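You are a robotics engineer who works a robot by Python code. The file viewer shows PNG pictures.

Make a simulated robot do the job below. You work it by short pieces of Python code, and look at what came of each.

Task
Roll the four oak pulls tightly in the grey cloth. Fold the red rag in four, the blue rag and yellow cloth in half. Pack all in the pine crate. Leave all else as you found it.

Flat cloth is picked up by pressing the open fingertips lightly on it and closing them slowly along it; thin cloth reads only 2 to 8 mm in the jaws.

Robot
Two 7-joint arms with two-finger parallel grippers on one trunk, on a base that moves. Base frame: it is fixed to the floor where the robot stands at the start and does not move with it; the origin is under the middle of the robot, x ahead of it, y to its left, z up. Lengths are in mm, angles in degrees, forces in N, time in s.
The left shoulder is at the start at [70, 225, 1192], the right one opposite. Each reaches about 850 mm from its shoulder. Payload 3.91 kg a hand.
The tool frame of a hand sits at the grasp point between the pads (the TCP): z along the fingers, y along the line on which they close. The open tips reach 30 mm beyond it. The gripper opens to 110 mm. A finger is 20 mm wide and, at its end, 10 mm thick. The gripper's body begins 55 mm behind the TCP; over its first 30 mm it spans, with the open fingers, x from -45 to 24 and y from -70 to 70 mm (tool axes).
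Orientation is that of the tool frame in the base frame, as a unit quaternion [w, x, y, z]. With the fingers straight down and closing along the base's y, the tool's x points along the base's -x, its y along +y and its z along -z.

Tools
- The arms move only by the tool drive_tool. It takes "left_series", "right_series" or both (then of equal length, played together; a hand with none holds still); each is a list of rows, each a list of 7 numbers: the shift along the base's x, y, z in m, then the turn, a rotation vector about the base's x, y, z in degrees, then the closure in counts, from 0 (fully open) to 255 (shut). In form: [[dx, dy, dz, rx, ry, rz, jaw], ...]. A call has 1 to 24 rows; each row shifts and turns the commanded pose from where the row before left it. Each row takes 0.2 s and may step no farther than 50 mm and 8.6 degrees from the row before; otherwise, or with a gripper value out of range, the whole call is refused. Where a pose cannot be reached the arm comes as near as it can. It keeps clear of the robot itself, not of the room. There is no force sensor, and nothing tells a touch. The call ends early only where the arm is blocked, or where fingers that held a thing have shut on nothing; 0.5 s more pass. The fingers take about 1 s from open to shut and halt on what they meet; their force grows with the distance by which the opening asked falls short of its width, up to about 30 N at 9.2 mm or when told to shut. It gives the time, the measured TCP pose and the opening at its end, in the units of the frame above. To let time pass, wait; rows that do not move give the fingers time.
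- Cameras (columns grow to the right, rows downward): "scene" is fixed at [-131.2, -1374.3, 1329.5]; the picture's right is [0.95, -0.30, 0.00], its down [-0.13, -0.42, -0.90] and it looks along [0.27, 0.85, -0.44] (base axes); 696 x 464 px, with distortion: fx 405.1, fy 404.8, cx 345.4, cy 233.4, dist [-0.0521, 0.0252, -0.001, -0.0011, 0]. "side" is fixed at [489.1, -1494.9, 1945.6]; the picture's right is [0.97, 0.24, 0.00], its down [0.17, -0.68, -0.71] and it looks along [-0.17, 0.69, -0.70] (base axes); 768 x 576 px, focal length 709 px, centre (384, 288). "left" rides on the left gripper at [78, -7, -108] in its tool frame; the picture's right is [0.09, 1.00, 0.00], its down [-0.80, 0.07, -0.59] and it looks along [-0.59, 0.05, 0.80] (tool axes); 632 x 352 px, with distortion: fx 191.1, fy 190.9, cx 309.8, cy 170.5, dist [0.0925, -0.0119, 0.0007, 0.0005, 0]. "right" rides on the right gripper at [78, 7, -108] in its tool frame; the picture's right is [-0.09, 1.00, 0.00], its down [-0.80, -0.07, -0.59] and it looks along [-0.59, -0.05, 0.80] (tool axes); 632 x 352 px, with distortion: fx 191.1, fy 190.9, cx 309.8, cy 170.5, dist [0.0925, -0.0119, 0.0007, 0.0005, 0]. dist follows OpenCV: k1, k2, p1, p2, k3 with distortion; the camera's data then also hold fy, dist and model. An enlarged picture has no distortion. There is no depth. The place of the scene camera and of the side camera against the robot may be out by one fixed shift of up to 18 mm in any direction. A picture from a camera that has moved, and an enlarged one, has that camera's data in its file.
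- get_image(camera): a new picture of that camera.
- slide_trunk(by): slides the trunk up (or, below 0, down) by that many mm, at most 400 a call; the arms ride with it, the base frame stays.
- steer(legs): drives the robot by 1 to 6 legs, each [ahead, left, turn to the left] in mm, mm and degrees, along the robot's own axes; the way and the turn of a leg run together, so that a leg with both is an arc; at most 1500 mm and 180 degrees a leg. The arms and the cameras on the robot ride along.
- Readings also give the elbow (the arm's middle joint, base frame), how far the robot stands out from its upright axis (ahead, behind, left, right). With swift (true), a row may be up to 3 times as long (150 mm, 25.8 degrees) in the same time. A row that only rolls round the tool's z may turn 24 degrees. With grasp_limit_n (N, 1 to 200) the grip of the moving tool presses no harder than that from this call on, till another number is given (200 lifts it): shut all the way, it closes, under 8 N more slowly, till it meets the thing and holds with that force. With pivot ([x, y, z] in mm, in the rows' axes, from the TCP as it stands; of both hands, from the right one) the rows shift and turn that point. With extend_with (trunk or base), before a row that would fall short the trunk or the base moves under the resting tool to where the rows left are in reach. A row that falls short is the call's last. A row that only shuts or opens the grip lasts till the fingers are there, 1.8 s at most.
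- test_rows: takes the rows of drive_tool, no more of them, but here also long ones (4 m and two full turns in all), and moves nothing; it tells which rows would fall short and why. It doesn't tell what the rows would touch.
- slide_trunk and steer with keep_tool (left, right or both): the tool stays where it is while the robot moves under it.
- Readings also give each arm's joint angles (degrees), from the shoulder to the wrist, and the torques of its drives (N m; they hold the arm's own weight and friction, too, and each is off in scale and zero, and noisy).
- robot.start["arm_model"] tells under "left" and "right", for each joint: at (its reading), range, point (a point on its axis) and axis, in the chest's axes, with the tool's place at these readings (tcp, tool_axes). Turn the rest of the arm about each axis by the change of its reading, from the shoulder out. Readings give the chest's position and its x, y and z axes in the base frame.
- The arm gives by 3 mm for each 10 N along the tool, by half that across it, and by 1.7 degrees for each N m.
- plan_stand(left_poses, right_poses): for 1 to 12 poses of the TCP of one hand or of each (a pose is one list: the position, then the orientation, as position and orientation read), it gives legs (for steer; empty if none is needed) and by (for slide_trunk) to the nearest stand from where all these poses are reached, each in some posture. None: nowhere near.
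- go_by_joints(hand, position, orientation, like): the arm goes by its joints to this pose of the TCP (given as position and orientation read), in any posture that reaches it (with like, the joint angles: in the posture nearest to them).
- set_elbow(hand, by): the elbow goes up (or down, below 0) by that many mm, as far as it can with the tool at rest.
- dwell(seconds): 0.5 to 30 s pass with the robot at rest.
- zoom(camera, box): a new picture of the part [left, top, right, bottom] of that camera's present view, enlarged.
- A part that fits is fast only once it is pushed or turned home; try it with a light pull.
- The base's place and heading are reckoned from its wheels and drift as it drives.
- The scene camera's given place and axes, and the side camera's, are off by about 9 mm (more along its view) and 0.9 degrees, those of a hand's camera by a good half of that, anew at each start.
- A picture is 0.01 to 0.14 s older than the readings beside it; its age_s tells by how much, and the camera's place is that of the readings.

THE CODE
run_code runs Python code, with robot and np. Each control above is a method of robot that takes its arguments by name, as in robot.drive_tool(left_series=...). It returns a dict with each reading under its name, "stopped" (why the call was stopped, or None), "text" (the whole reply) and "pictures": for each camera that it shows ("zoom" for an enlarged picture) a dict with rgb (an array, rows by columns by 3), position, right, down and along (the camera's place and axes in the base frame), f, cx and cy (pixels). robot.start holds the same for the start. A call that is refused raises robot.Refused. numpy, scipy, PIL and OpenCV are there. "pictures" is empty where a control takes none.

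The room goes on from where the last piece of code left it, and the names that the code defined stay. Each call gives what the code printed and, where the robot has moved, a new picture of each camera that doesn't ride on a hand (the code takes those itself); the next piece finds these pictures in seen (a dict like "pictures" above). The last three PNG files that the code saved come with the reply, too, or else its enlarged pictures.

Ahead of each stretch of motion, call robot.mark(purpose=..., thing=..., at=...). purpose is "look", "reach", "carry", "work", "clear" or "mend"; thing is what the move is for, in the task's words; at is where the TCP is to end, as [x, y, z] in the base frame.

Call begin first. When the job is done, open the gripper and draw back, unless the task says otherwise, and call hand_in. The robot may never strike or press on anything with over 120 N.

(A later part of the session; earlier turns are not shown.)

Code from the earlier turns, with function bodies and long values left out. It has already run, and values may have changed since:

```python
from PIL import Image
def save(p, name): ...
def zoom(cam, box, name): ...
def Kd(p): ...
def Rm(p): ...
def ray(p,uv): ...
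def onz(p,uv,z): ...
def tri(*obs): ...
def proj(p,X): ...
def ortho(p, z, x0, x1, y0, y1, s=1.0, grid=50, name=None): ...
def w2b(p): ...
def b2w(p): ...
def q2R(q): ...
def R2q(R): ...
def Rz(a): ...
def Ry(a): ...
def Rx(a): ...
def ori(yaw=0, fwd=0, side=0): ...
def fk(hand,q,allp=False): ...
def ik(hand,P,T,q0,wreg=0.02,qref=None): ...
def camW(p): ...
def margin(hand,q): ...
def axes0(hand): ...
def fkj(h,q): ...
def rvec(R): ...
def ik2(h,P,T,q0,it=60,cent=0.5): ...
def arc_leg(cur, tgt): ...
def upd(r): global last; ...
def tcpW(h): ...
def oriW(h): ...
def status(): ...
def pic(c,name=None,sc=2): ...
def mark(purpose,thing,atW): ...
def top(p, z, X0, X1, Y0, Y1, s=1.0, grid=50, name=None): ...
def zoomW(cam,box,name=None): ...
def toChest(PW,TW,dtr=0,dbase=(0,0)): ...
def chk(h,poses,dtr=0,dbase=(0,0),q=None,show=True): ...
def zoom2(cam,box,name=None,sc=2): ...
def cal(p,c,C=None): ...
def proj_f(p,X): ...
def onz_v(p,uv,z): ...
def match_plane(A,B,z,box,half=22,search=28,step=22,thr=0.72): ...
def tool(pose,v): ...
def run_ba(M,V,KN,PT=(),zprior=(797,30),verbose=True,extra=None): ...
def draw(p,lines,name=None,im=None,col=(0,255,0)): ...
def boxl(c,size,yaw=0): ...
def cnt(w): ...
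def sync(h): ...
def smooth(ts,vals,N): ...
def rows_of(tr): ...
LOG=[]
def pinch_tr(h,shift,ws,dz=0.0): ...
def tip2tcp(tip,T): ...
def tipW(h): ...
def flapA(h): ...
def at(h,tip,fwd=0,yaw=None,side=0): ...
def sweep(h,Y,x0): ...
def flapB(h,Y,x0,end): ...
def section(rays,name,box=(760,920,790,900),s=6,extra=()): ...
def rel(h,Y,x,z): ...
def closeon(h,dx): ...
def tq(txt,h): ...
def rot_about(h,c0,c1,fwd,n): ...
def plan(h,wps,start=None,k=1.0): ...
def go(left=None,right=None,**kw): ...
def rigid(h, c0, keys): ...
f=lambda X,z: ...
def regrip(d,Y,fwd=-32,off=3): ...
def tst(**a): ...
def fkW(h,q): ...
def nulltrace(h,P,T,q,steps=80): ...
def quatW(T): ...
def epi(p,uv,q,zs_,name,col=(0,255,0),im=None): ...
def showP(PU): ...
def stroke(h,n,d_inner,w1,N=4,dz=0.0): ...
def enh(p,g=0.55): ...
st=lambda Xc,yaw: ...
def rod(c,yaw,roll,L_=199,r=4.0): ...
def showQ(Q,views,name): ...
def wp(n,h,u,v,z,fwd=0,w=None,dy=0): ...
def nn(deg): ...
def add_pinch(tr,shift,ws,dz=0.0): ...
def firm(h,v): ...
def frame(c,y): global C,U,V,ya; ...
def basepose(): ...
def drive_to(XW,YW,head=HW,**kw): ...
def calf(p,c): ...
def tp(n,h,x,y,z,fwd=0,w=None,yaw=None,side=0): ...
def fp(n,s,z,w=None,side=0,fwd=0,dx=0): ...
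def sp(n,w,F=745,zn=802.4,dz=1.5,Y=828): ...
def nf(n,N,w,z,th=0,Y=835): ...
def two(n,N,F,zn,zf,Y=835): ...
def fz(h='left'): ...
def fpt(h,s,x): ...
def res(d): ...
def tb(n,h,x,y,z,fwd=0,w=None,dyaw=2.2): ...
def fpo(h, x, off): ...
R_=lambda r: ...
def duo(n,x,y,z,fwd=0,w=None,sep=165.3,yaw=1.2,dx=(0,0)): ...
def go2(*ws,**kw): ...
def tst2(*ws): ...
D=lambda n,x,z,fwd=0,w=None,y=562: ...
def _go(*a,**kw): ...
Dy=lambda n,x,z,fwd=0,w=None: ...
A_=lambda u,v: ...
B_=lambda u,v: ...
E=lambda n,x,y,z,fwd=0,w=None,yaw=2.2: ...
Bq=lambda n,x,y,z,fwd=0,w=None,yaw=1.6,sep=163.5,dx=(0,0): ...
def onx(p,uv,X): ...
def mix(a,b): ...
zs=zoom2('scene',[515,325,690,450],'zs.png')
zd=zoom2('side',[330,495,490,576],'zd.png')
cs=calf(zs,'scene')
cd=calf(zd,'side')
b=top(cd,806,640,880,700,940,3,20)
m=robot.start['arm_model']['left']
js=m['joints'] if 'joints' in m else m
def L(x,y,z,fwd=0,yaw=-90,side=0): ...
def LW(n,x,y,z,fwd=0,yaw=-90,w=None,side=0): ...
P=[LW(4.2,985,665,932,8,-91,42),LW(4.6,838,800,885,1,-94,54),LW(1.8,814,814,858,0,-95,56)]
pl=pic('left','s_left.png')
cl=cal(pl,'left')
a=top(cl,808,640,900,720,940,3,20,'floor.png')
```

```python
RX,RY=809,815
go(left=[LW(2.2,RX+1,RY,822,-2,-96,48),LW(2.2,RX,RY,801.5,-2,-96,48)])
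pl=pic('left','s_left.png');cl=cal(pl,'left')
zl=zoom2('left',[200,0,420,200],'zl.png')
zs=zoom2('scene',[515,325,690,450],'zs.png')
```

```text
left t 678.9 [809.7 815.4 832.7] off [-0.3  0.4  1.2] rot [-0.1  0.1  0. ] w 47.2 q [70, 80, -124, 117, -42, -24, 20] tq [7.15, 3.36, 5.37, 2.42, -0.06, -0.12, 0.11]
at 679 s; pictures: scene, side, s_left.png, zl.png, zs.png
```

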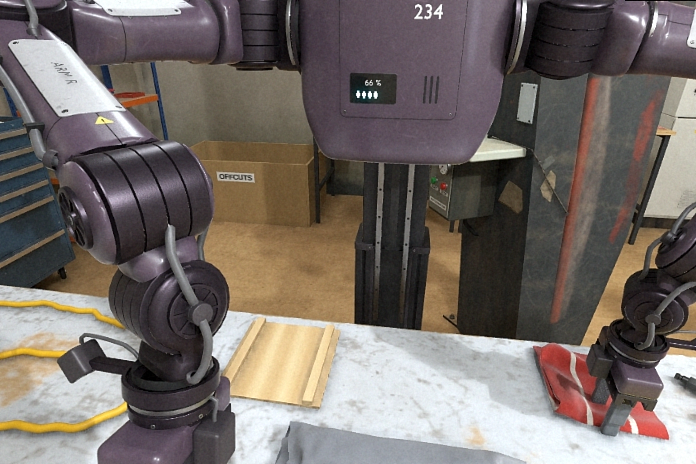

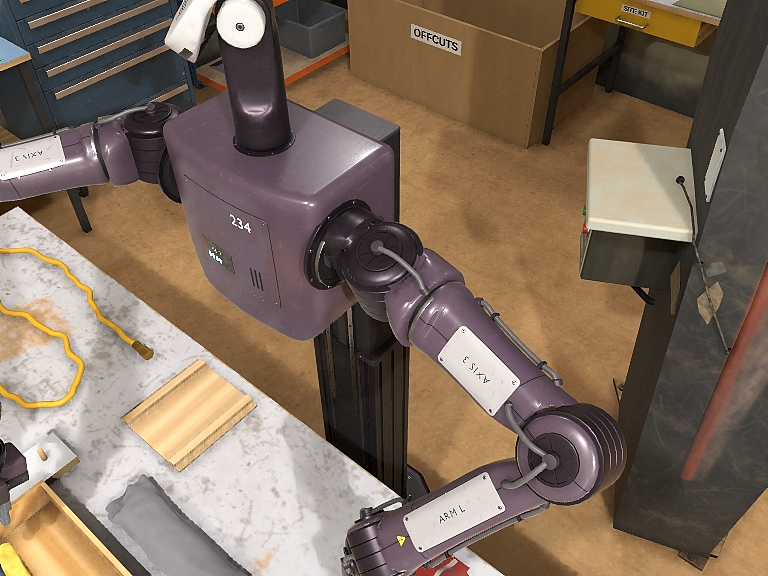

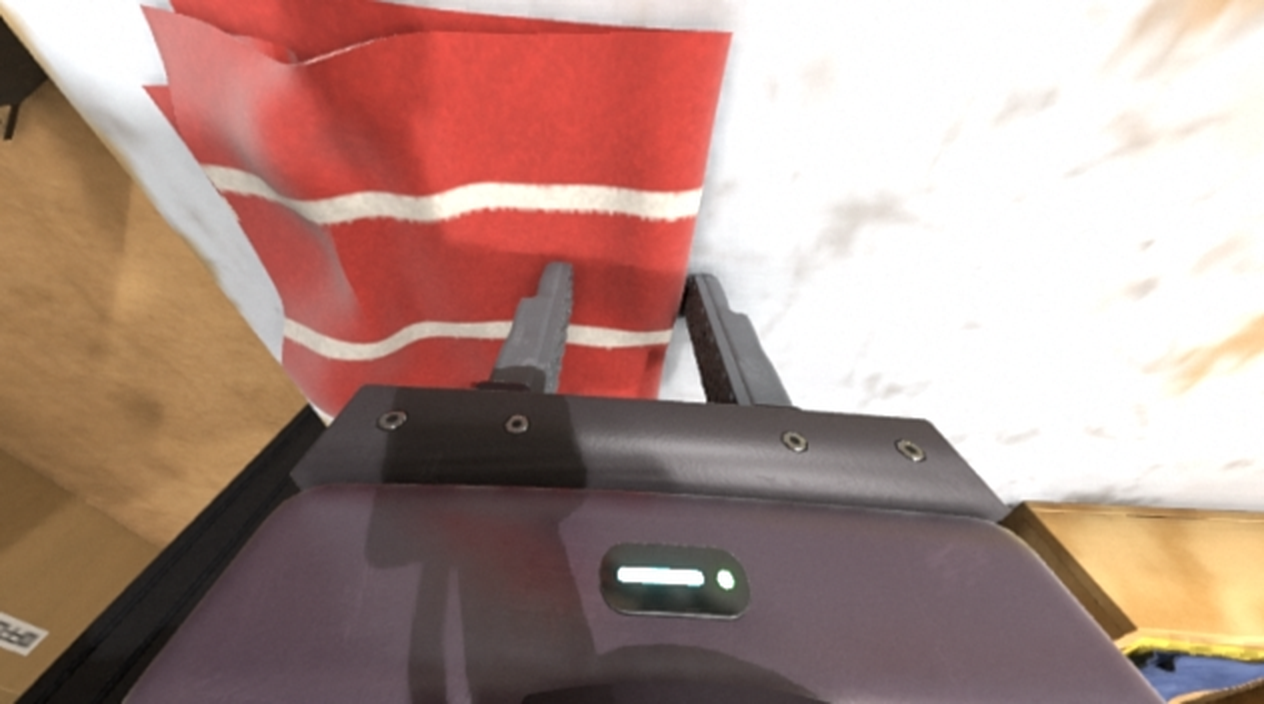

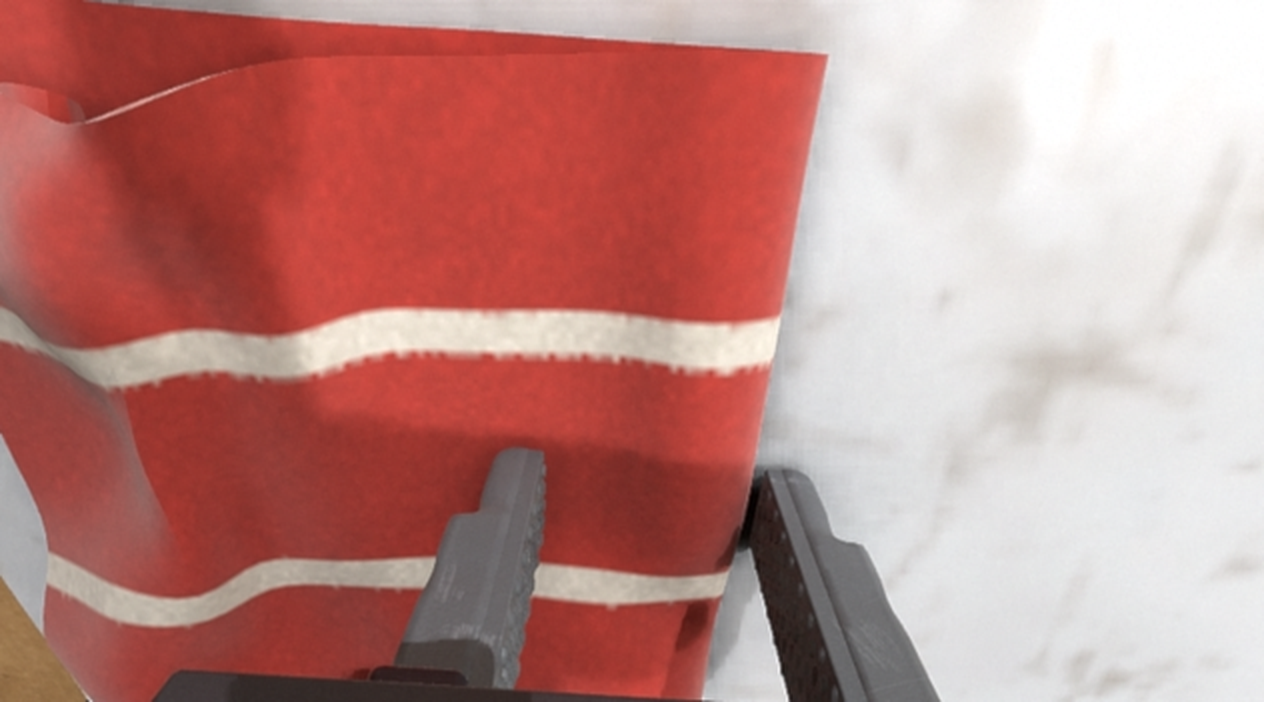

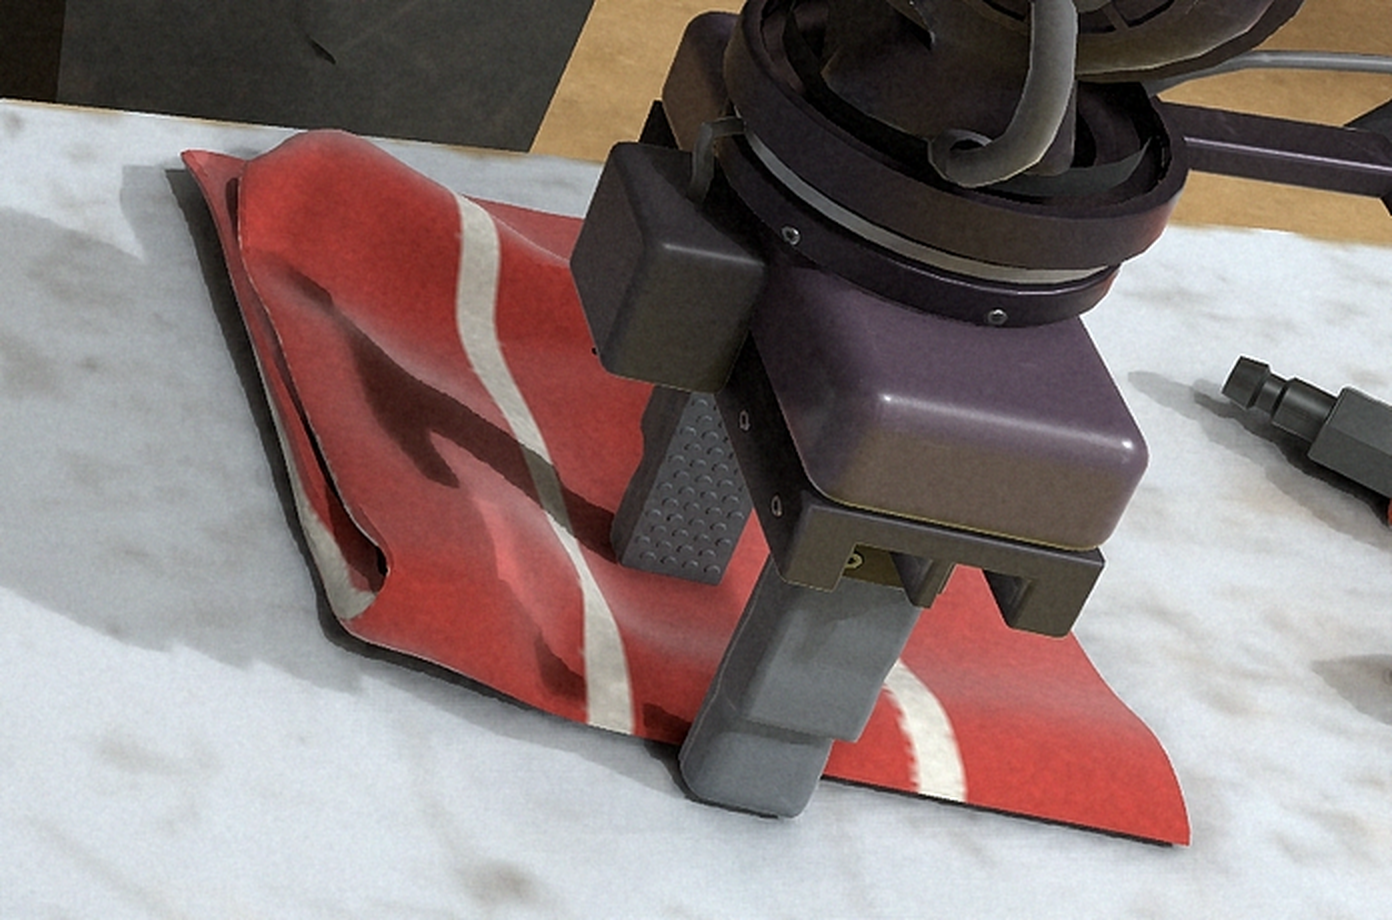

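```python
go(left=[LW(5,RX,RY,801.8,-2,-96,22)])
zl=zoom2('left',[200,0,420,200],'zl.png')
zs=zoom2('scene',[515,325,690,450],'zs.png')
```

```text
left t 680.9 [809.8 815.  833.2] off [-0.2  0.   1.4] rot [-0.1 -0.2 -0.1] w 22.8 q [70, 80, -124, 117, -42, -24, 19] tq [5.45, 4.3, 5.27, 2.88, 0.02, -0.12, 0.03]
at 681 s; pictures: scene, side, zl.png, zs.png
```

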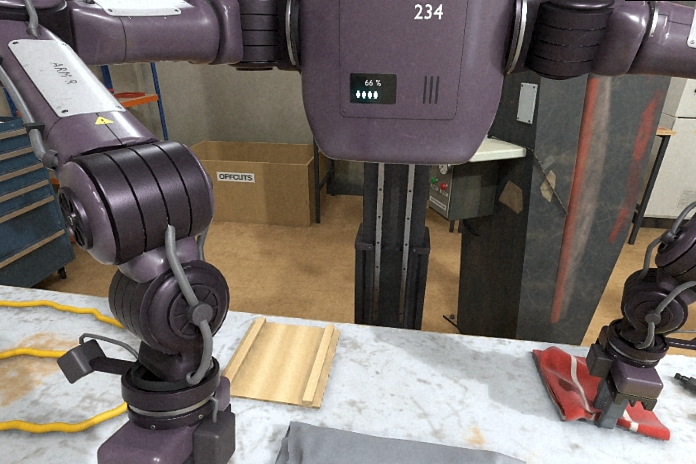

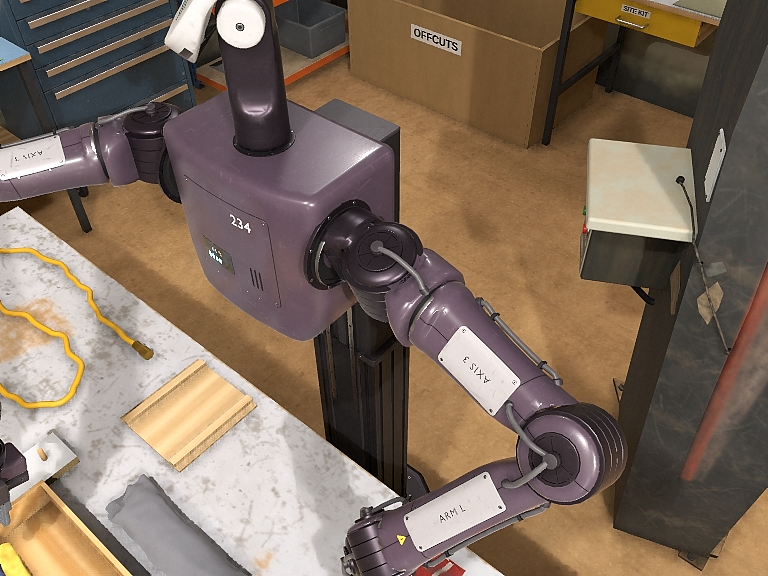

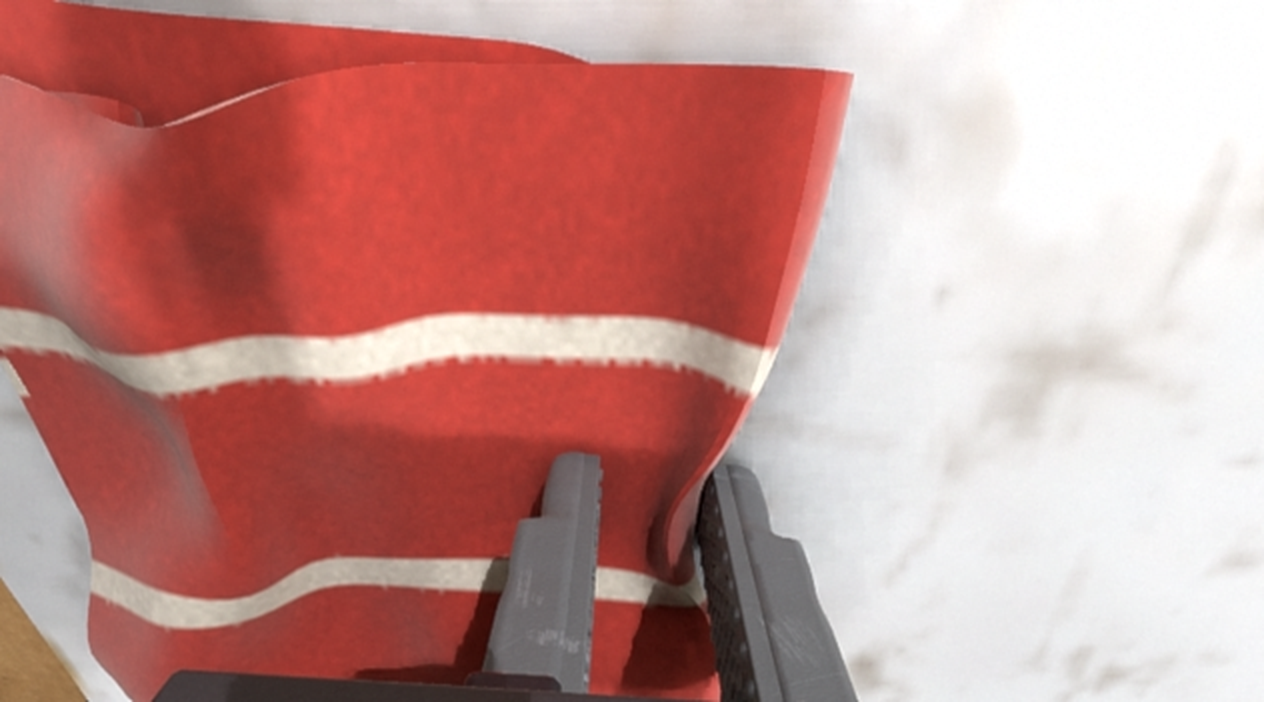

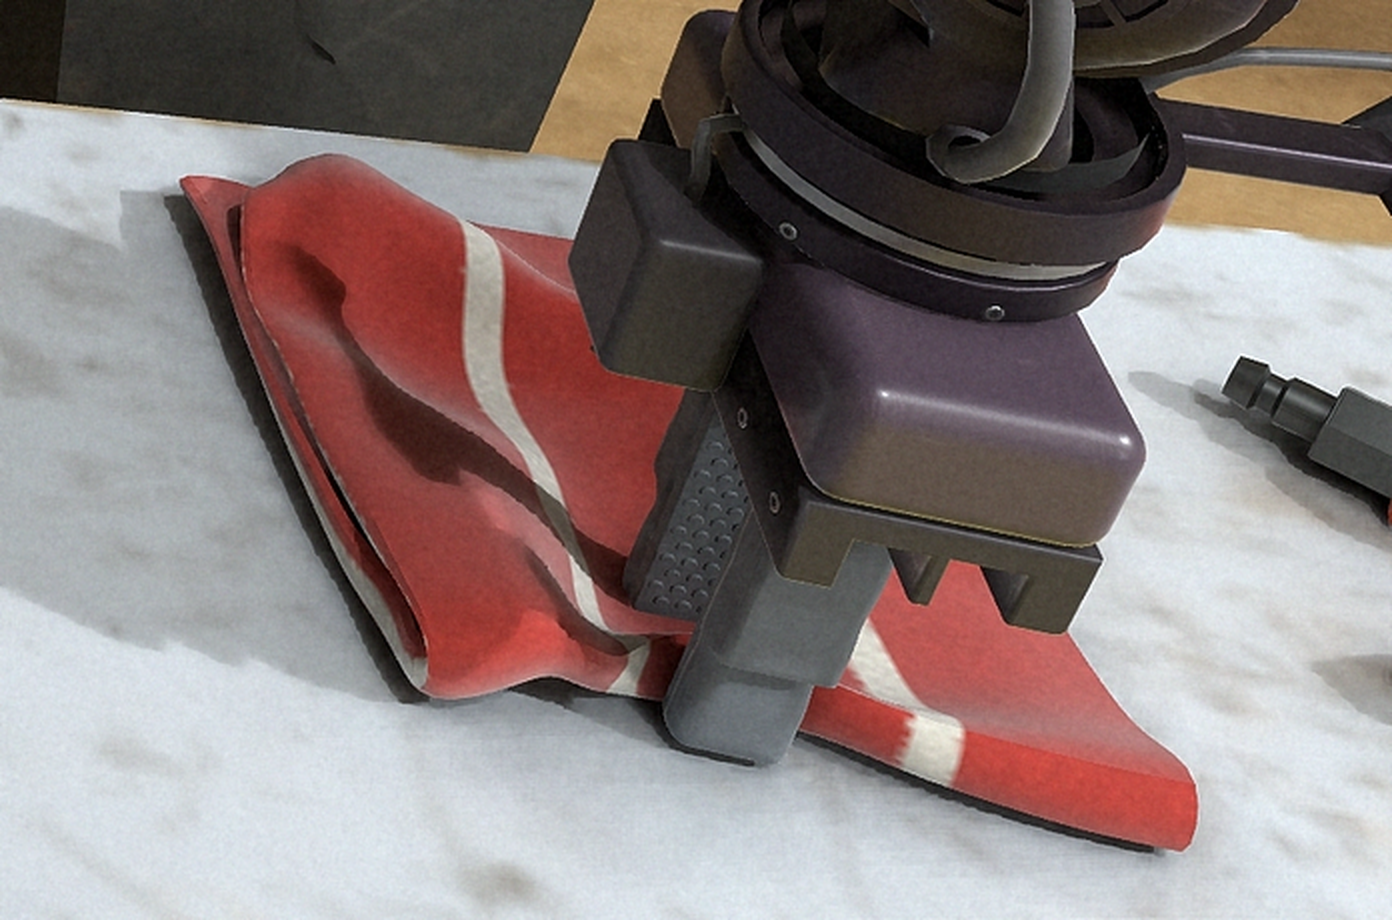

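```python
go(left=[LW(4,RX,RY,802.2,-2,-96,0)])
zl=zoom2('left',[200,0,420,200],'zl.png')
zs=zoom2('scene',[515,325,690,450],'zs.png')
```

```text
left t 682.6 [810.2 815.6 833.2] off [0.1 0.6 1. ] rot [-0.4  0.  -0.2] w 2.4 q [70, 80, -124, 117, -42, -24, 19] tq [7.06, 3.58, 4.84, 2.43, -0.34, -0.04, 0.06]
at 683 s; pictures: scene, side, zl.png, zs.png
```

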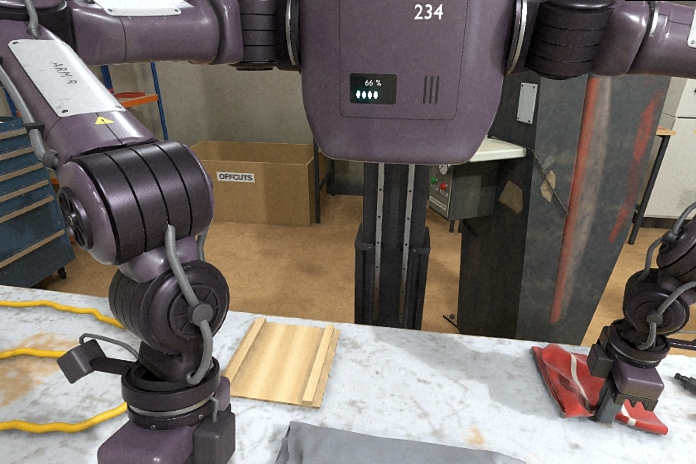

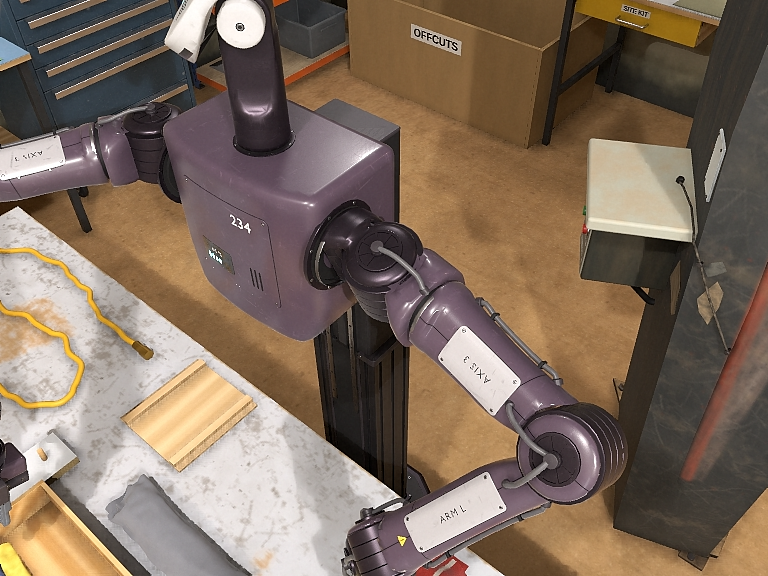

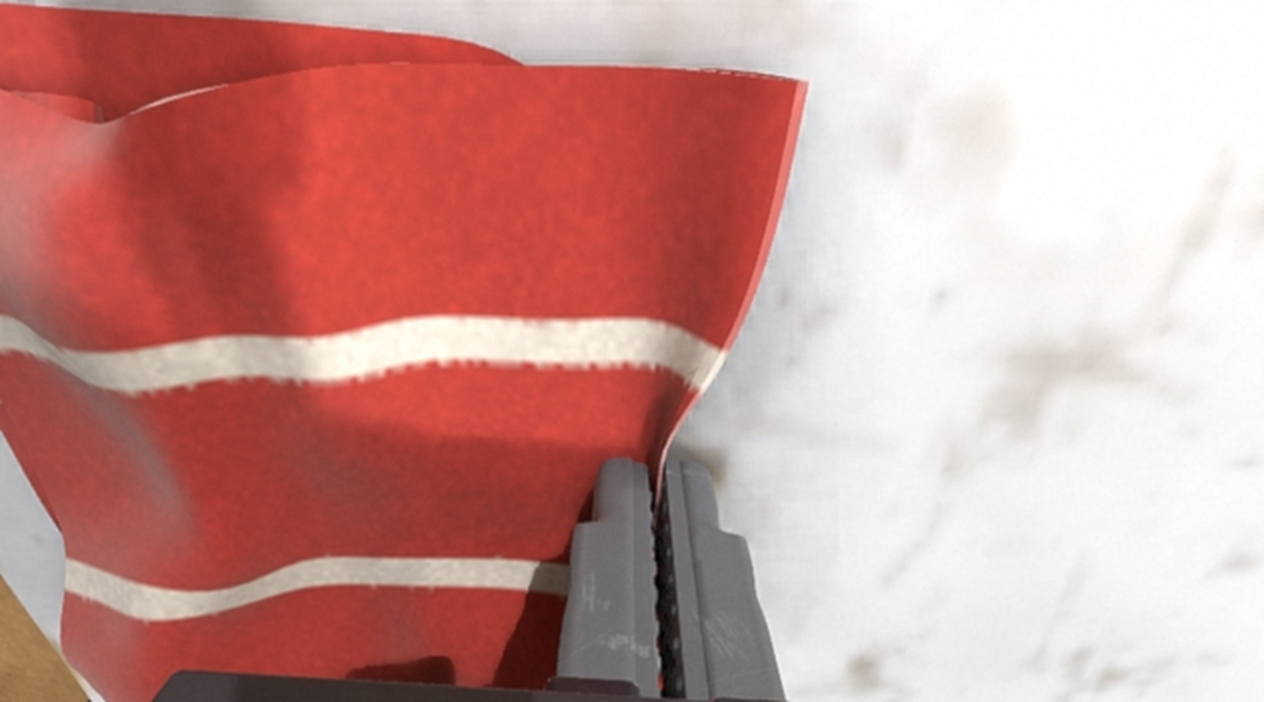

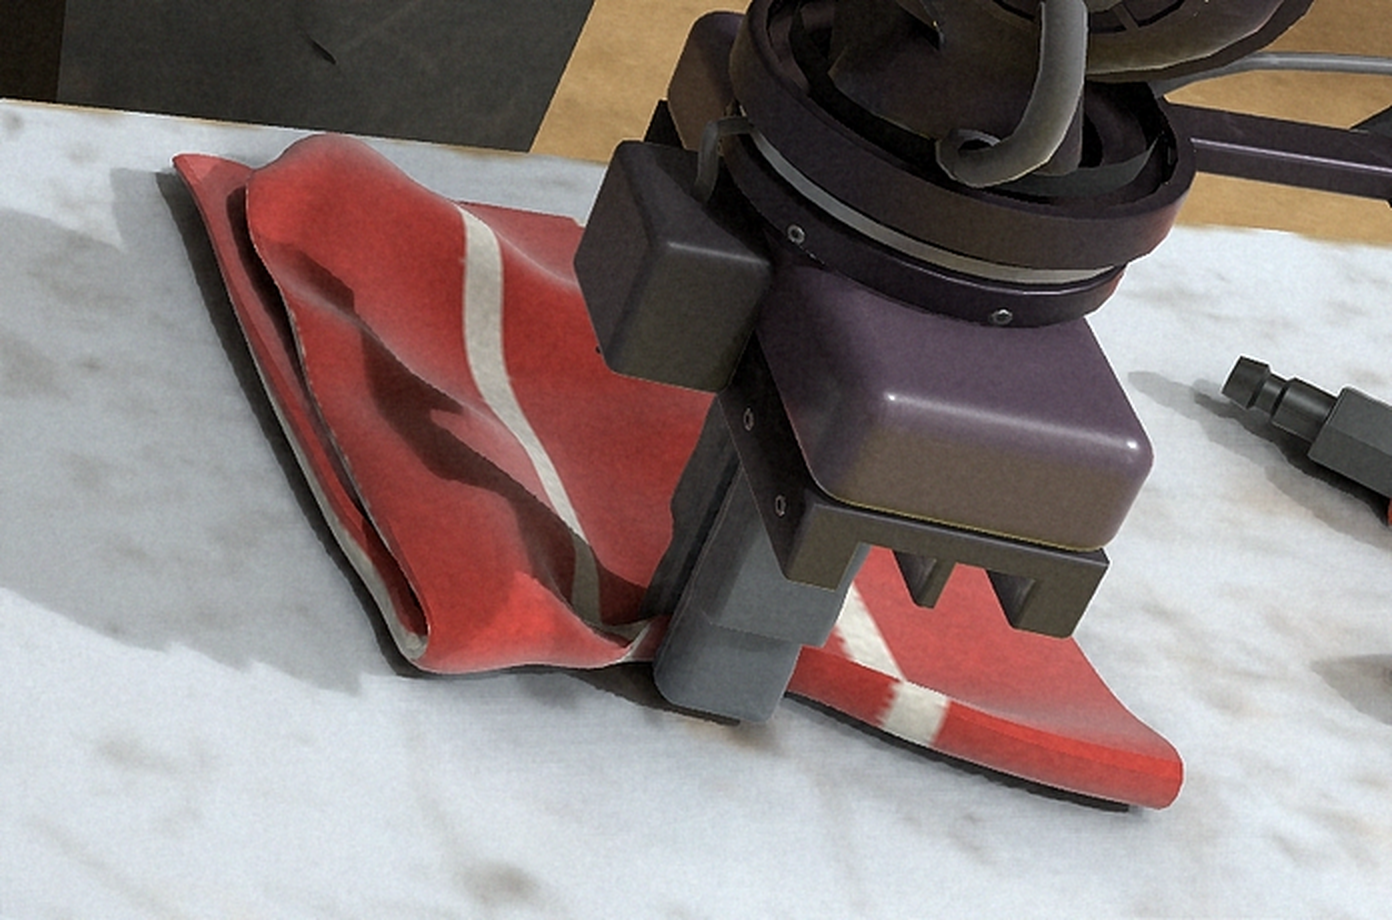

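```python
import re
print(len(LOG));print(LOG[-1][:900])
prev=None
for t in LOG:
    m=re.search(r'(\d+\.\d+) s',t)
    ws=re.findall(r'(?:opening|width)[^0-9\-]{0,12}(\d+\.?\d*)',t)
    if ws and min(map(float,ws))<9:
        if ws!=prev: print(m.group(1) if m else '?',ws,end=' | ')
    prev=ws
zl=zoom2('left',[250,0,380,150],'zl.png')
zs=zoom2('scene',[560,395,680,445],'zs.png')
```

```text
174
clock: 682.6
left_position: [387.4, -1082.4, 833.2]
left_orientation: [-0.018, 0.962, -0.273, 0.0]
left_gripper_width: 2.4
left_joint angles: [70.0, 80.1, -124.0, 116.8, -42.1, -23.5, 19.1]
left_joint torques: [7.06, 3.58, 4.84, 2.43, -0.34, -0.04, 0.06]
left_elbow: [593.0, -1048.0, 1298.0]
right_position: [-187.1, -1166.1, 964.5]
right_orientation: [-0.032, 0.208, 0.967, -0.142]
right_gripper_width: 32.0
right_joint angles: [90.9, 33.0, -112.3, 91.6, -59.3, -14.4, 57.9]
right_joint torques: [24.21, 0.36, 7.82, -0.65, 0.4, -0.26, -0.05]
right_elbow: [-304.0, -874.0, 1328.0]
left joints allow a turn about the tool's z of: [190.0, -150.0]
trunk travel left (down, up): [-828.0, 112.0]
robot x, y, heading: [170.0, -720.6, -113.5]
stands out: [590.0, 260.0, 590.0, 450.0]
chest position: [170.3, -724.8, 1331.7]
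chest axes: [[-0.4024, -0.9154, -0.0035], [0.9155, -0.4024, -0.0007], [-0.0007, -0.
? ['2.4', '2.0'] | ? ['2.0', '2.0'] | ? ['2.4', '28.0'] | ? ['2.4', '0.0'] | ? ['2.0', '2.4'] | ? ['2.8', '2.4'] | ? ['2.0', '2.0'] | ? ['1.6', '2.0'] | ? ['1.6', '2.8'] | ? ['1.6', '0.4'] | ? ['1.6', '0.0'] | ? ['0.4', '1.2'] | ? ['0.4', '0.8'] | ? ['30.0', '0.0'] | ? ['30.0', '2.4'] | ? ['36.8', '2.4'] | ? ['2.4', '2.4'] | ? ['2.4', '40.4'] | ? ['2.4', '40.4'] | ? ['3.6', '40.4'] | ? ['3.2', '40.4'] | ? ['3.2', '0.0'] | ? ['3.2', '44.0'] | ? ['3.2', '16.4'] | ? ['3.2', '30.4'] | ? ['3.6', '30.4'] | ? ['6.8', '2.8'] | ? ['6.4', '2.8'] | ? ['6.8', '3.2'] | ? ['2.8', '2.4'] | ? ['6.0', '2.4'] | ? ['2.4', '2.4'] | ? ['2.4', '3.2'] | ? ['2.4', '2.8'] | ? ['3.2', '3.2'] | ? ['2.4', '32.0'] |
at 683 s; pictures: zl.png, zs.png
```

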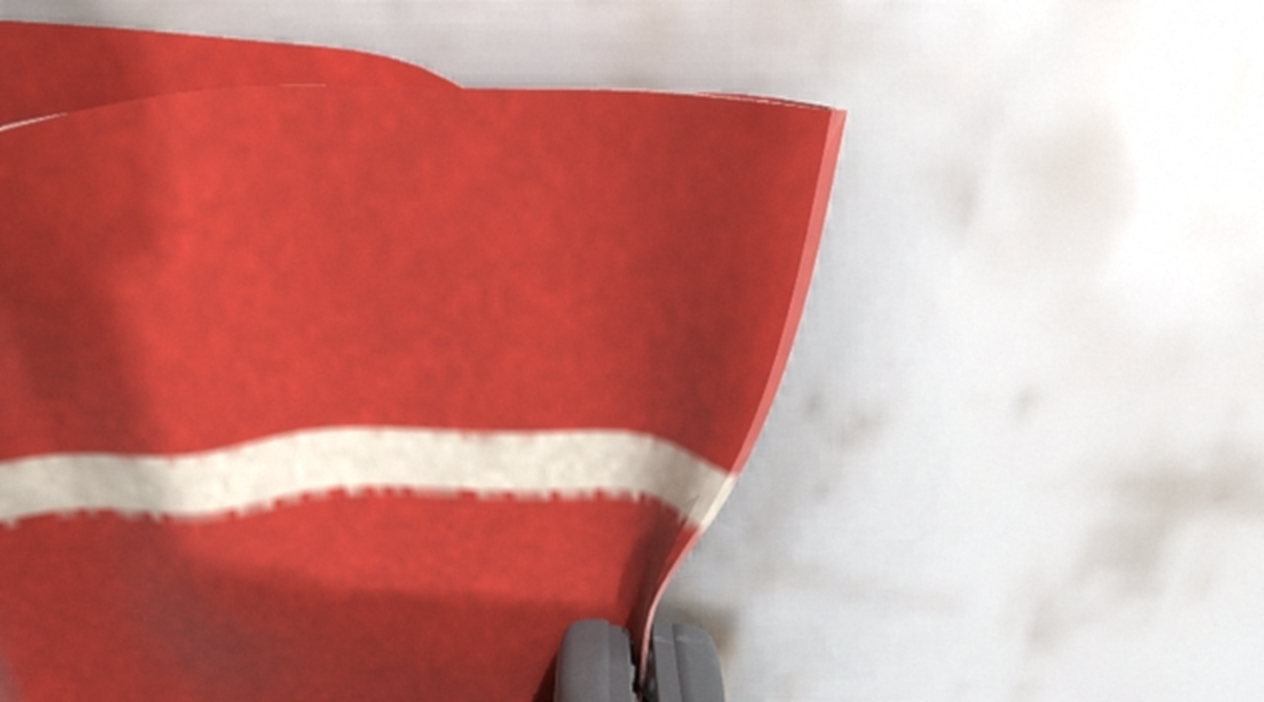

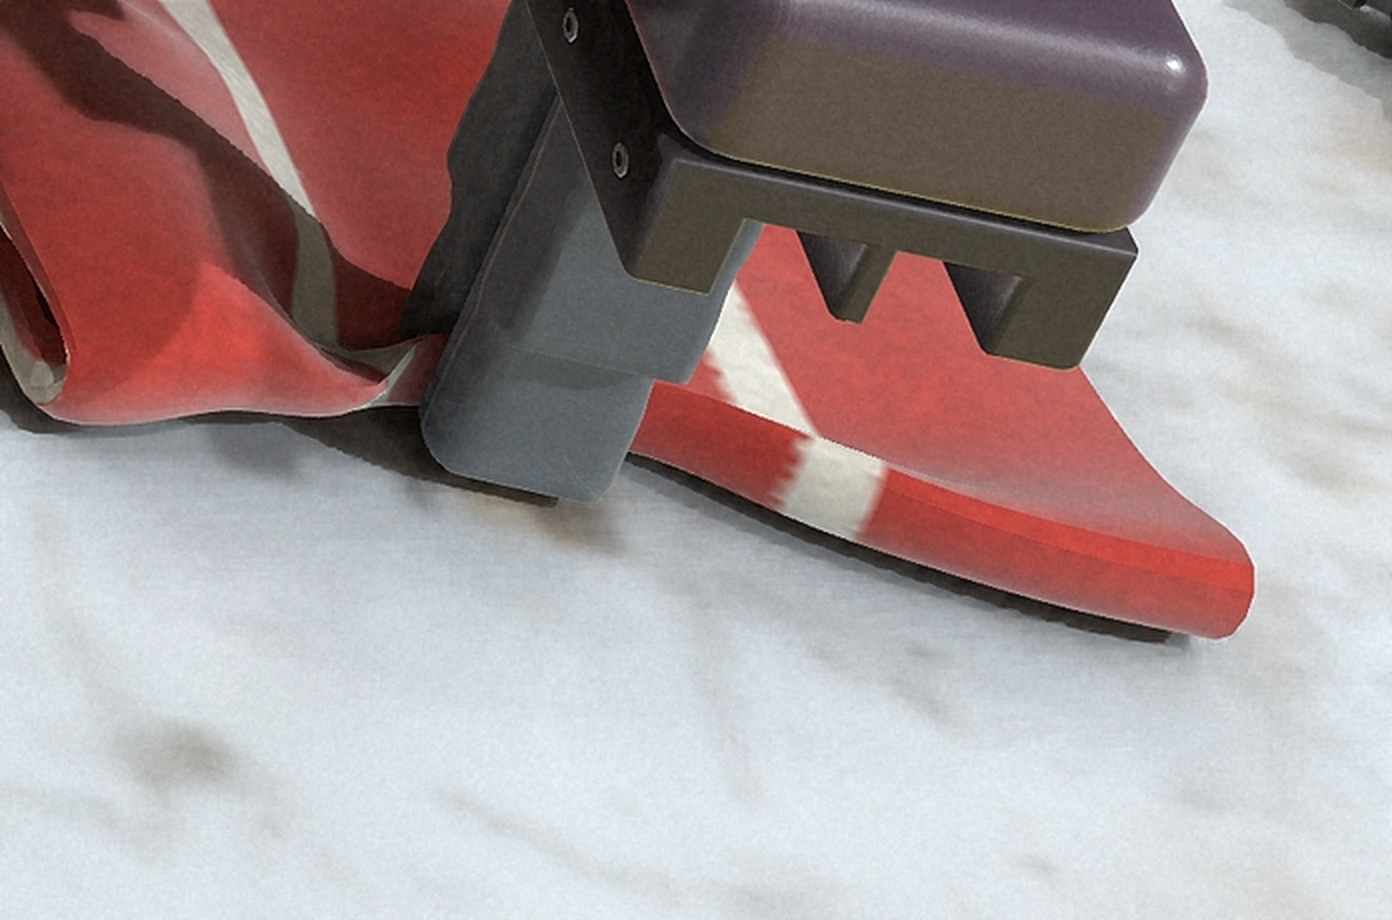

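```python
mark('carry','red rag',L(1180,585,825,32,91)[0])
go(left=[LW(1.6,RX,RY,822,-1,-96),LW(2.2,RX+2,RY,868,0,-96)])
pl=pic('left','s_left.png')
zl=zoom2('left',[200,0,420,200],'zl.png')
zs=zoom2('scene',[515,315,696,450],'zs.png')
```

```text
left t 683.9 [810.7 815.2 898.7] off [-0.3  0.2  0.7] rot [-0.2  0.1 -0.2] w 2.0 q [75, 91, -118, 128, -54, -24, 20] tq [5.35, 2.05, 6.71, 2.55, 0.06, -0.01, 0.14]
at 684 s; pictures: scene, side, s_left.png, zl.png, zs.png
```

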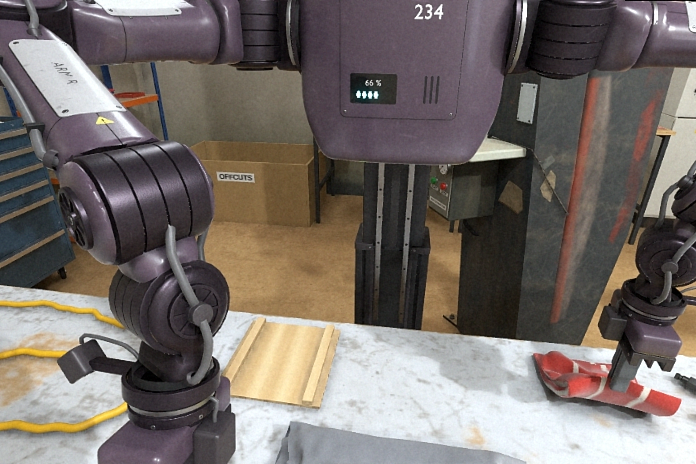

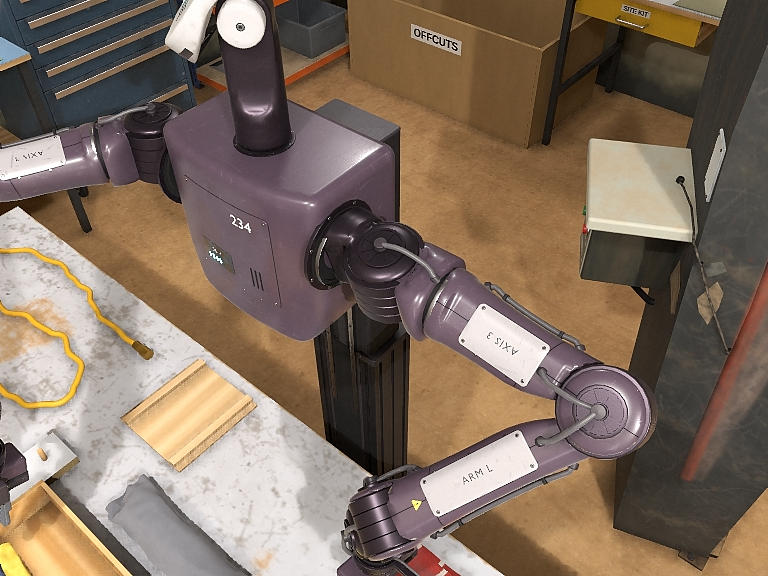

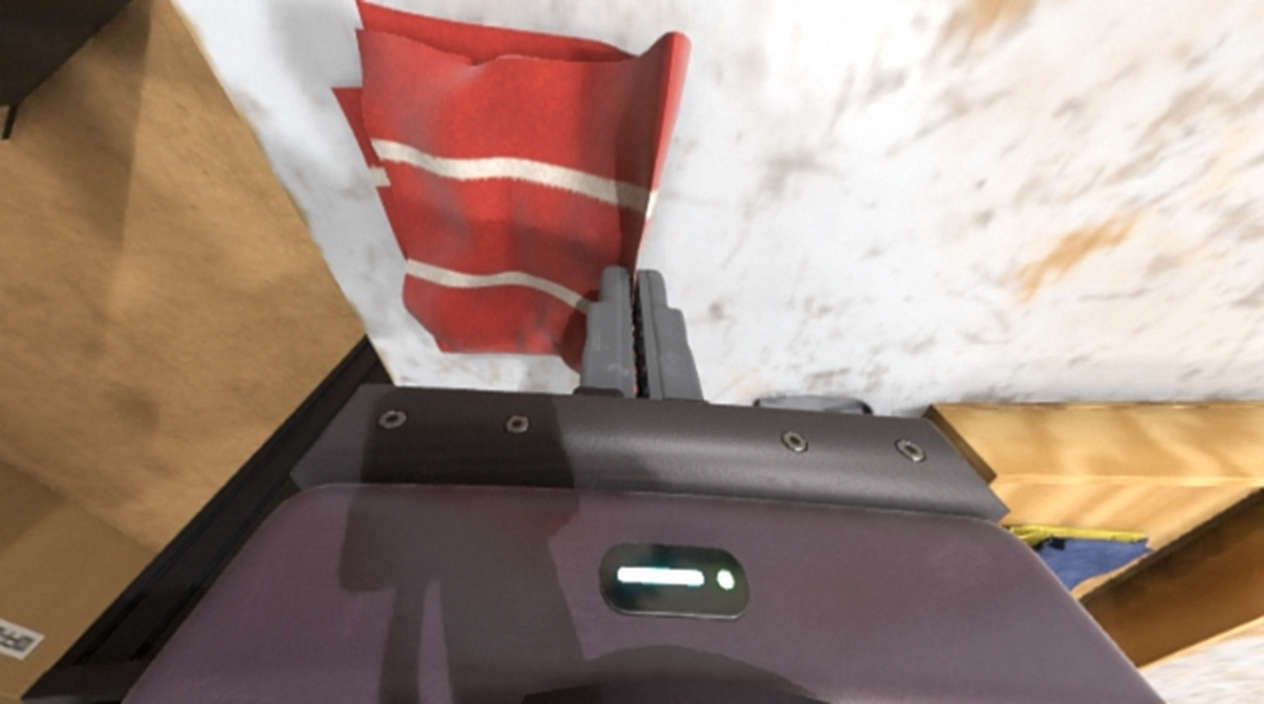

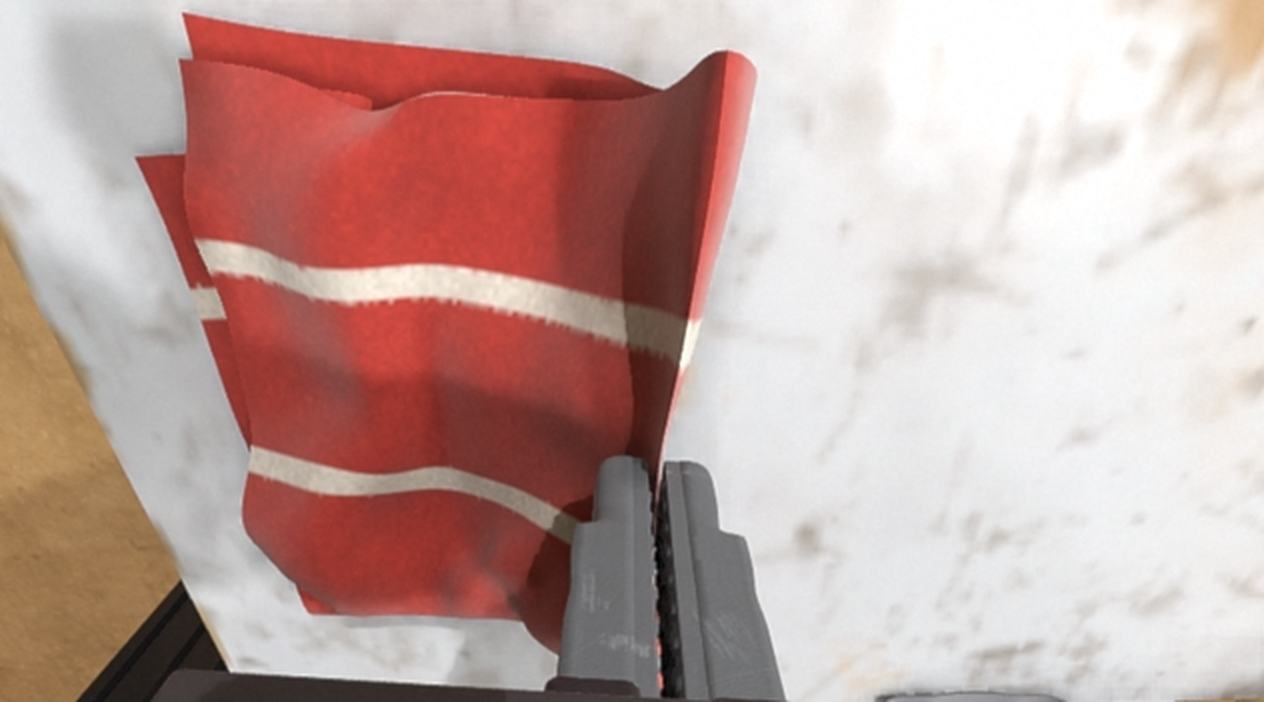

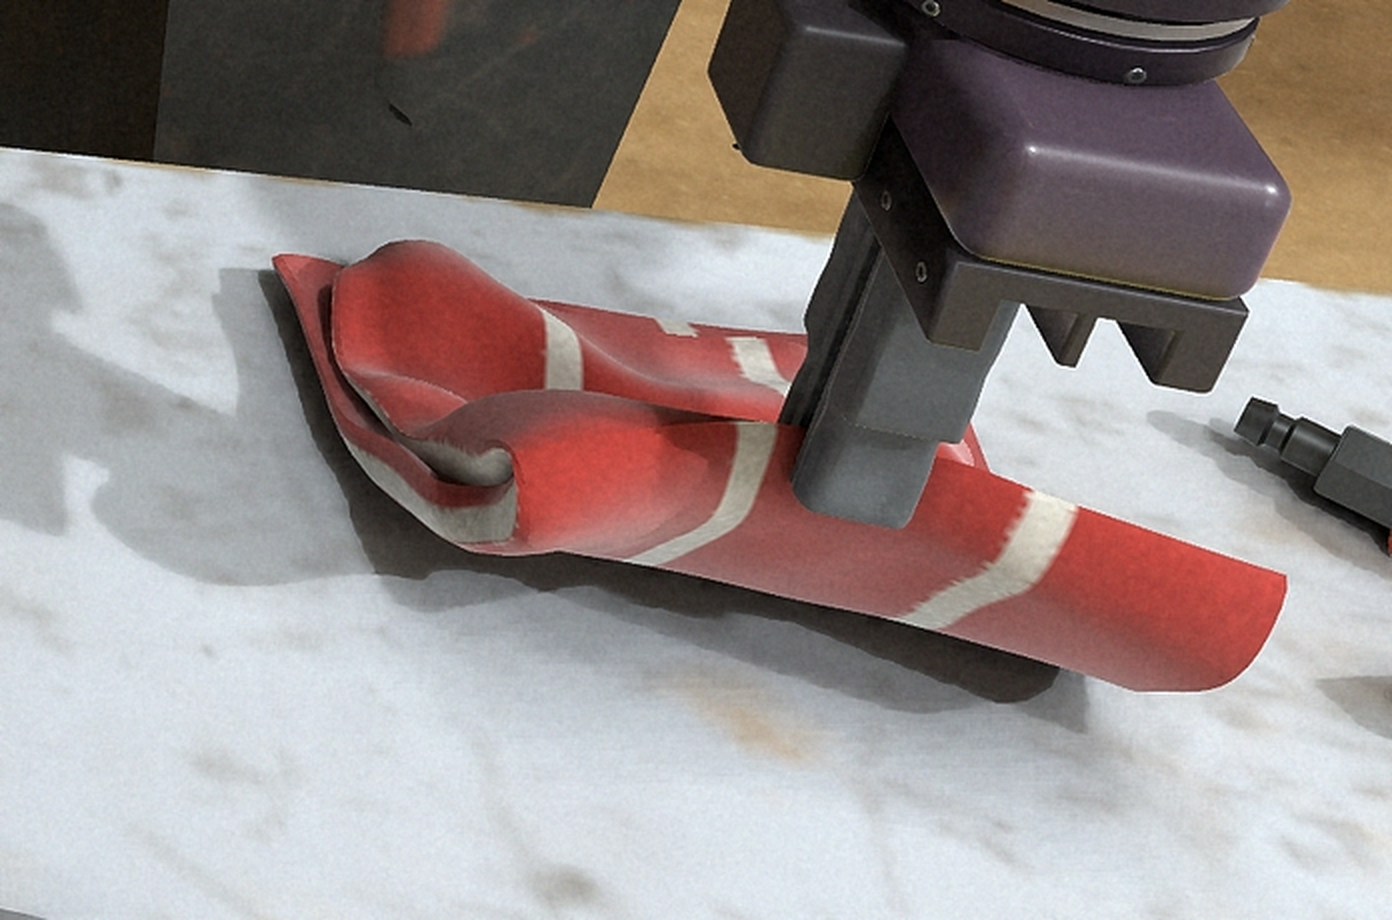

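```python
cz=cal(zl,'left')
a=top(cz,803,660,860,720,940,4,20,'floor.png')
z2=zoom2('left',[160,0,360,60],'zl.png')
```

```text
at 684 s; pictures: floor.png, zl.png
```

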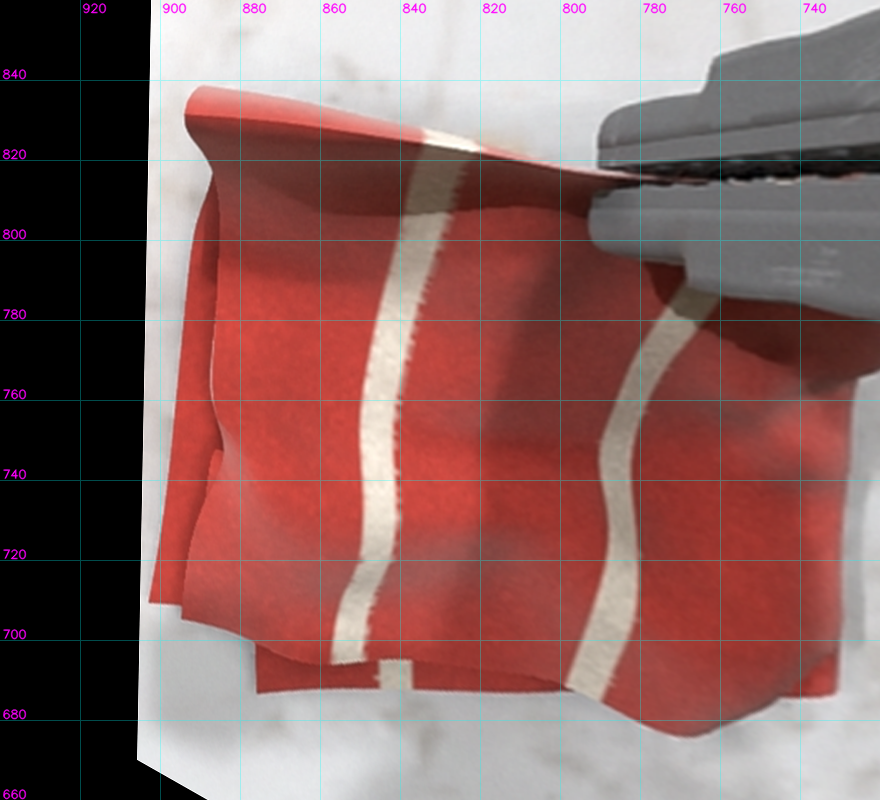

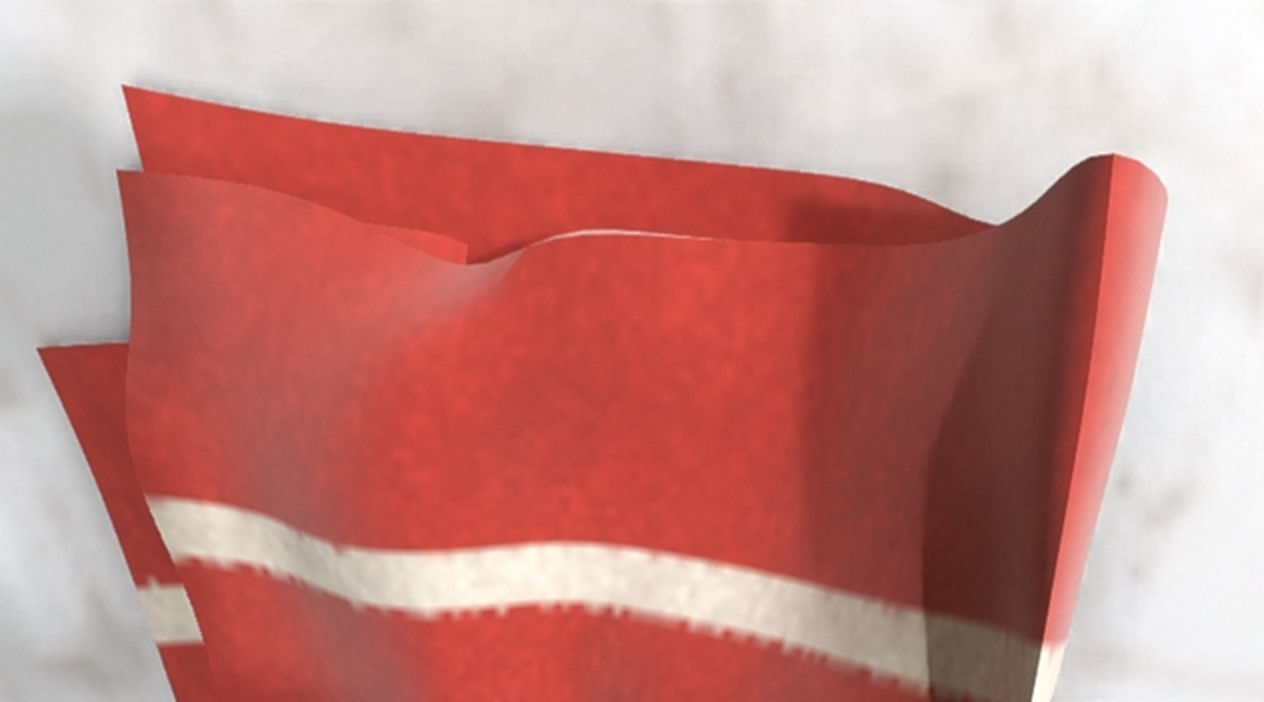

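```python
P=[LW(2.2,822,813,915,1,-96),LW(3,862,800,972,4,-96)]
print(tst(left=P));chk('left',[(p[1],p[2]) for p in P])
go(left=P)
pl=pic('left','s_left.png')
zl=zoom2('left',[220,0,420,200],'zl.png')
zs=zoom2('scene',[535,290,696,464],'zs.png')
```

```text
every row is in reach
left [821. 813. 945.] err 0 worst 0 margin 10 [ 47.  94. -80. 134. -62. -21.  27.] elbow [ 69. 529.   2.]
left [ 860.  800. 1002.] err 0 worst 0 margin 7 [ 44.  92. -62. 137. -74. -14.  36.] elbow [ 80. 528.  -1.]
left t 685.6 [ 860.3  800.3 1002.4] off [0.4 0.3 0.5] rot [-0.1 -0.2  0. ] w 2.0 q [85, 93, -102, 137, -75, -15, 34] tq [5.33, 1.33, 7.35, 1.46, 0.23, -0.21, 0.12]
at 687 s; pictures: scene, side, s_left.png, zl.png, zs.png
```

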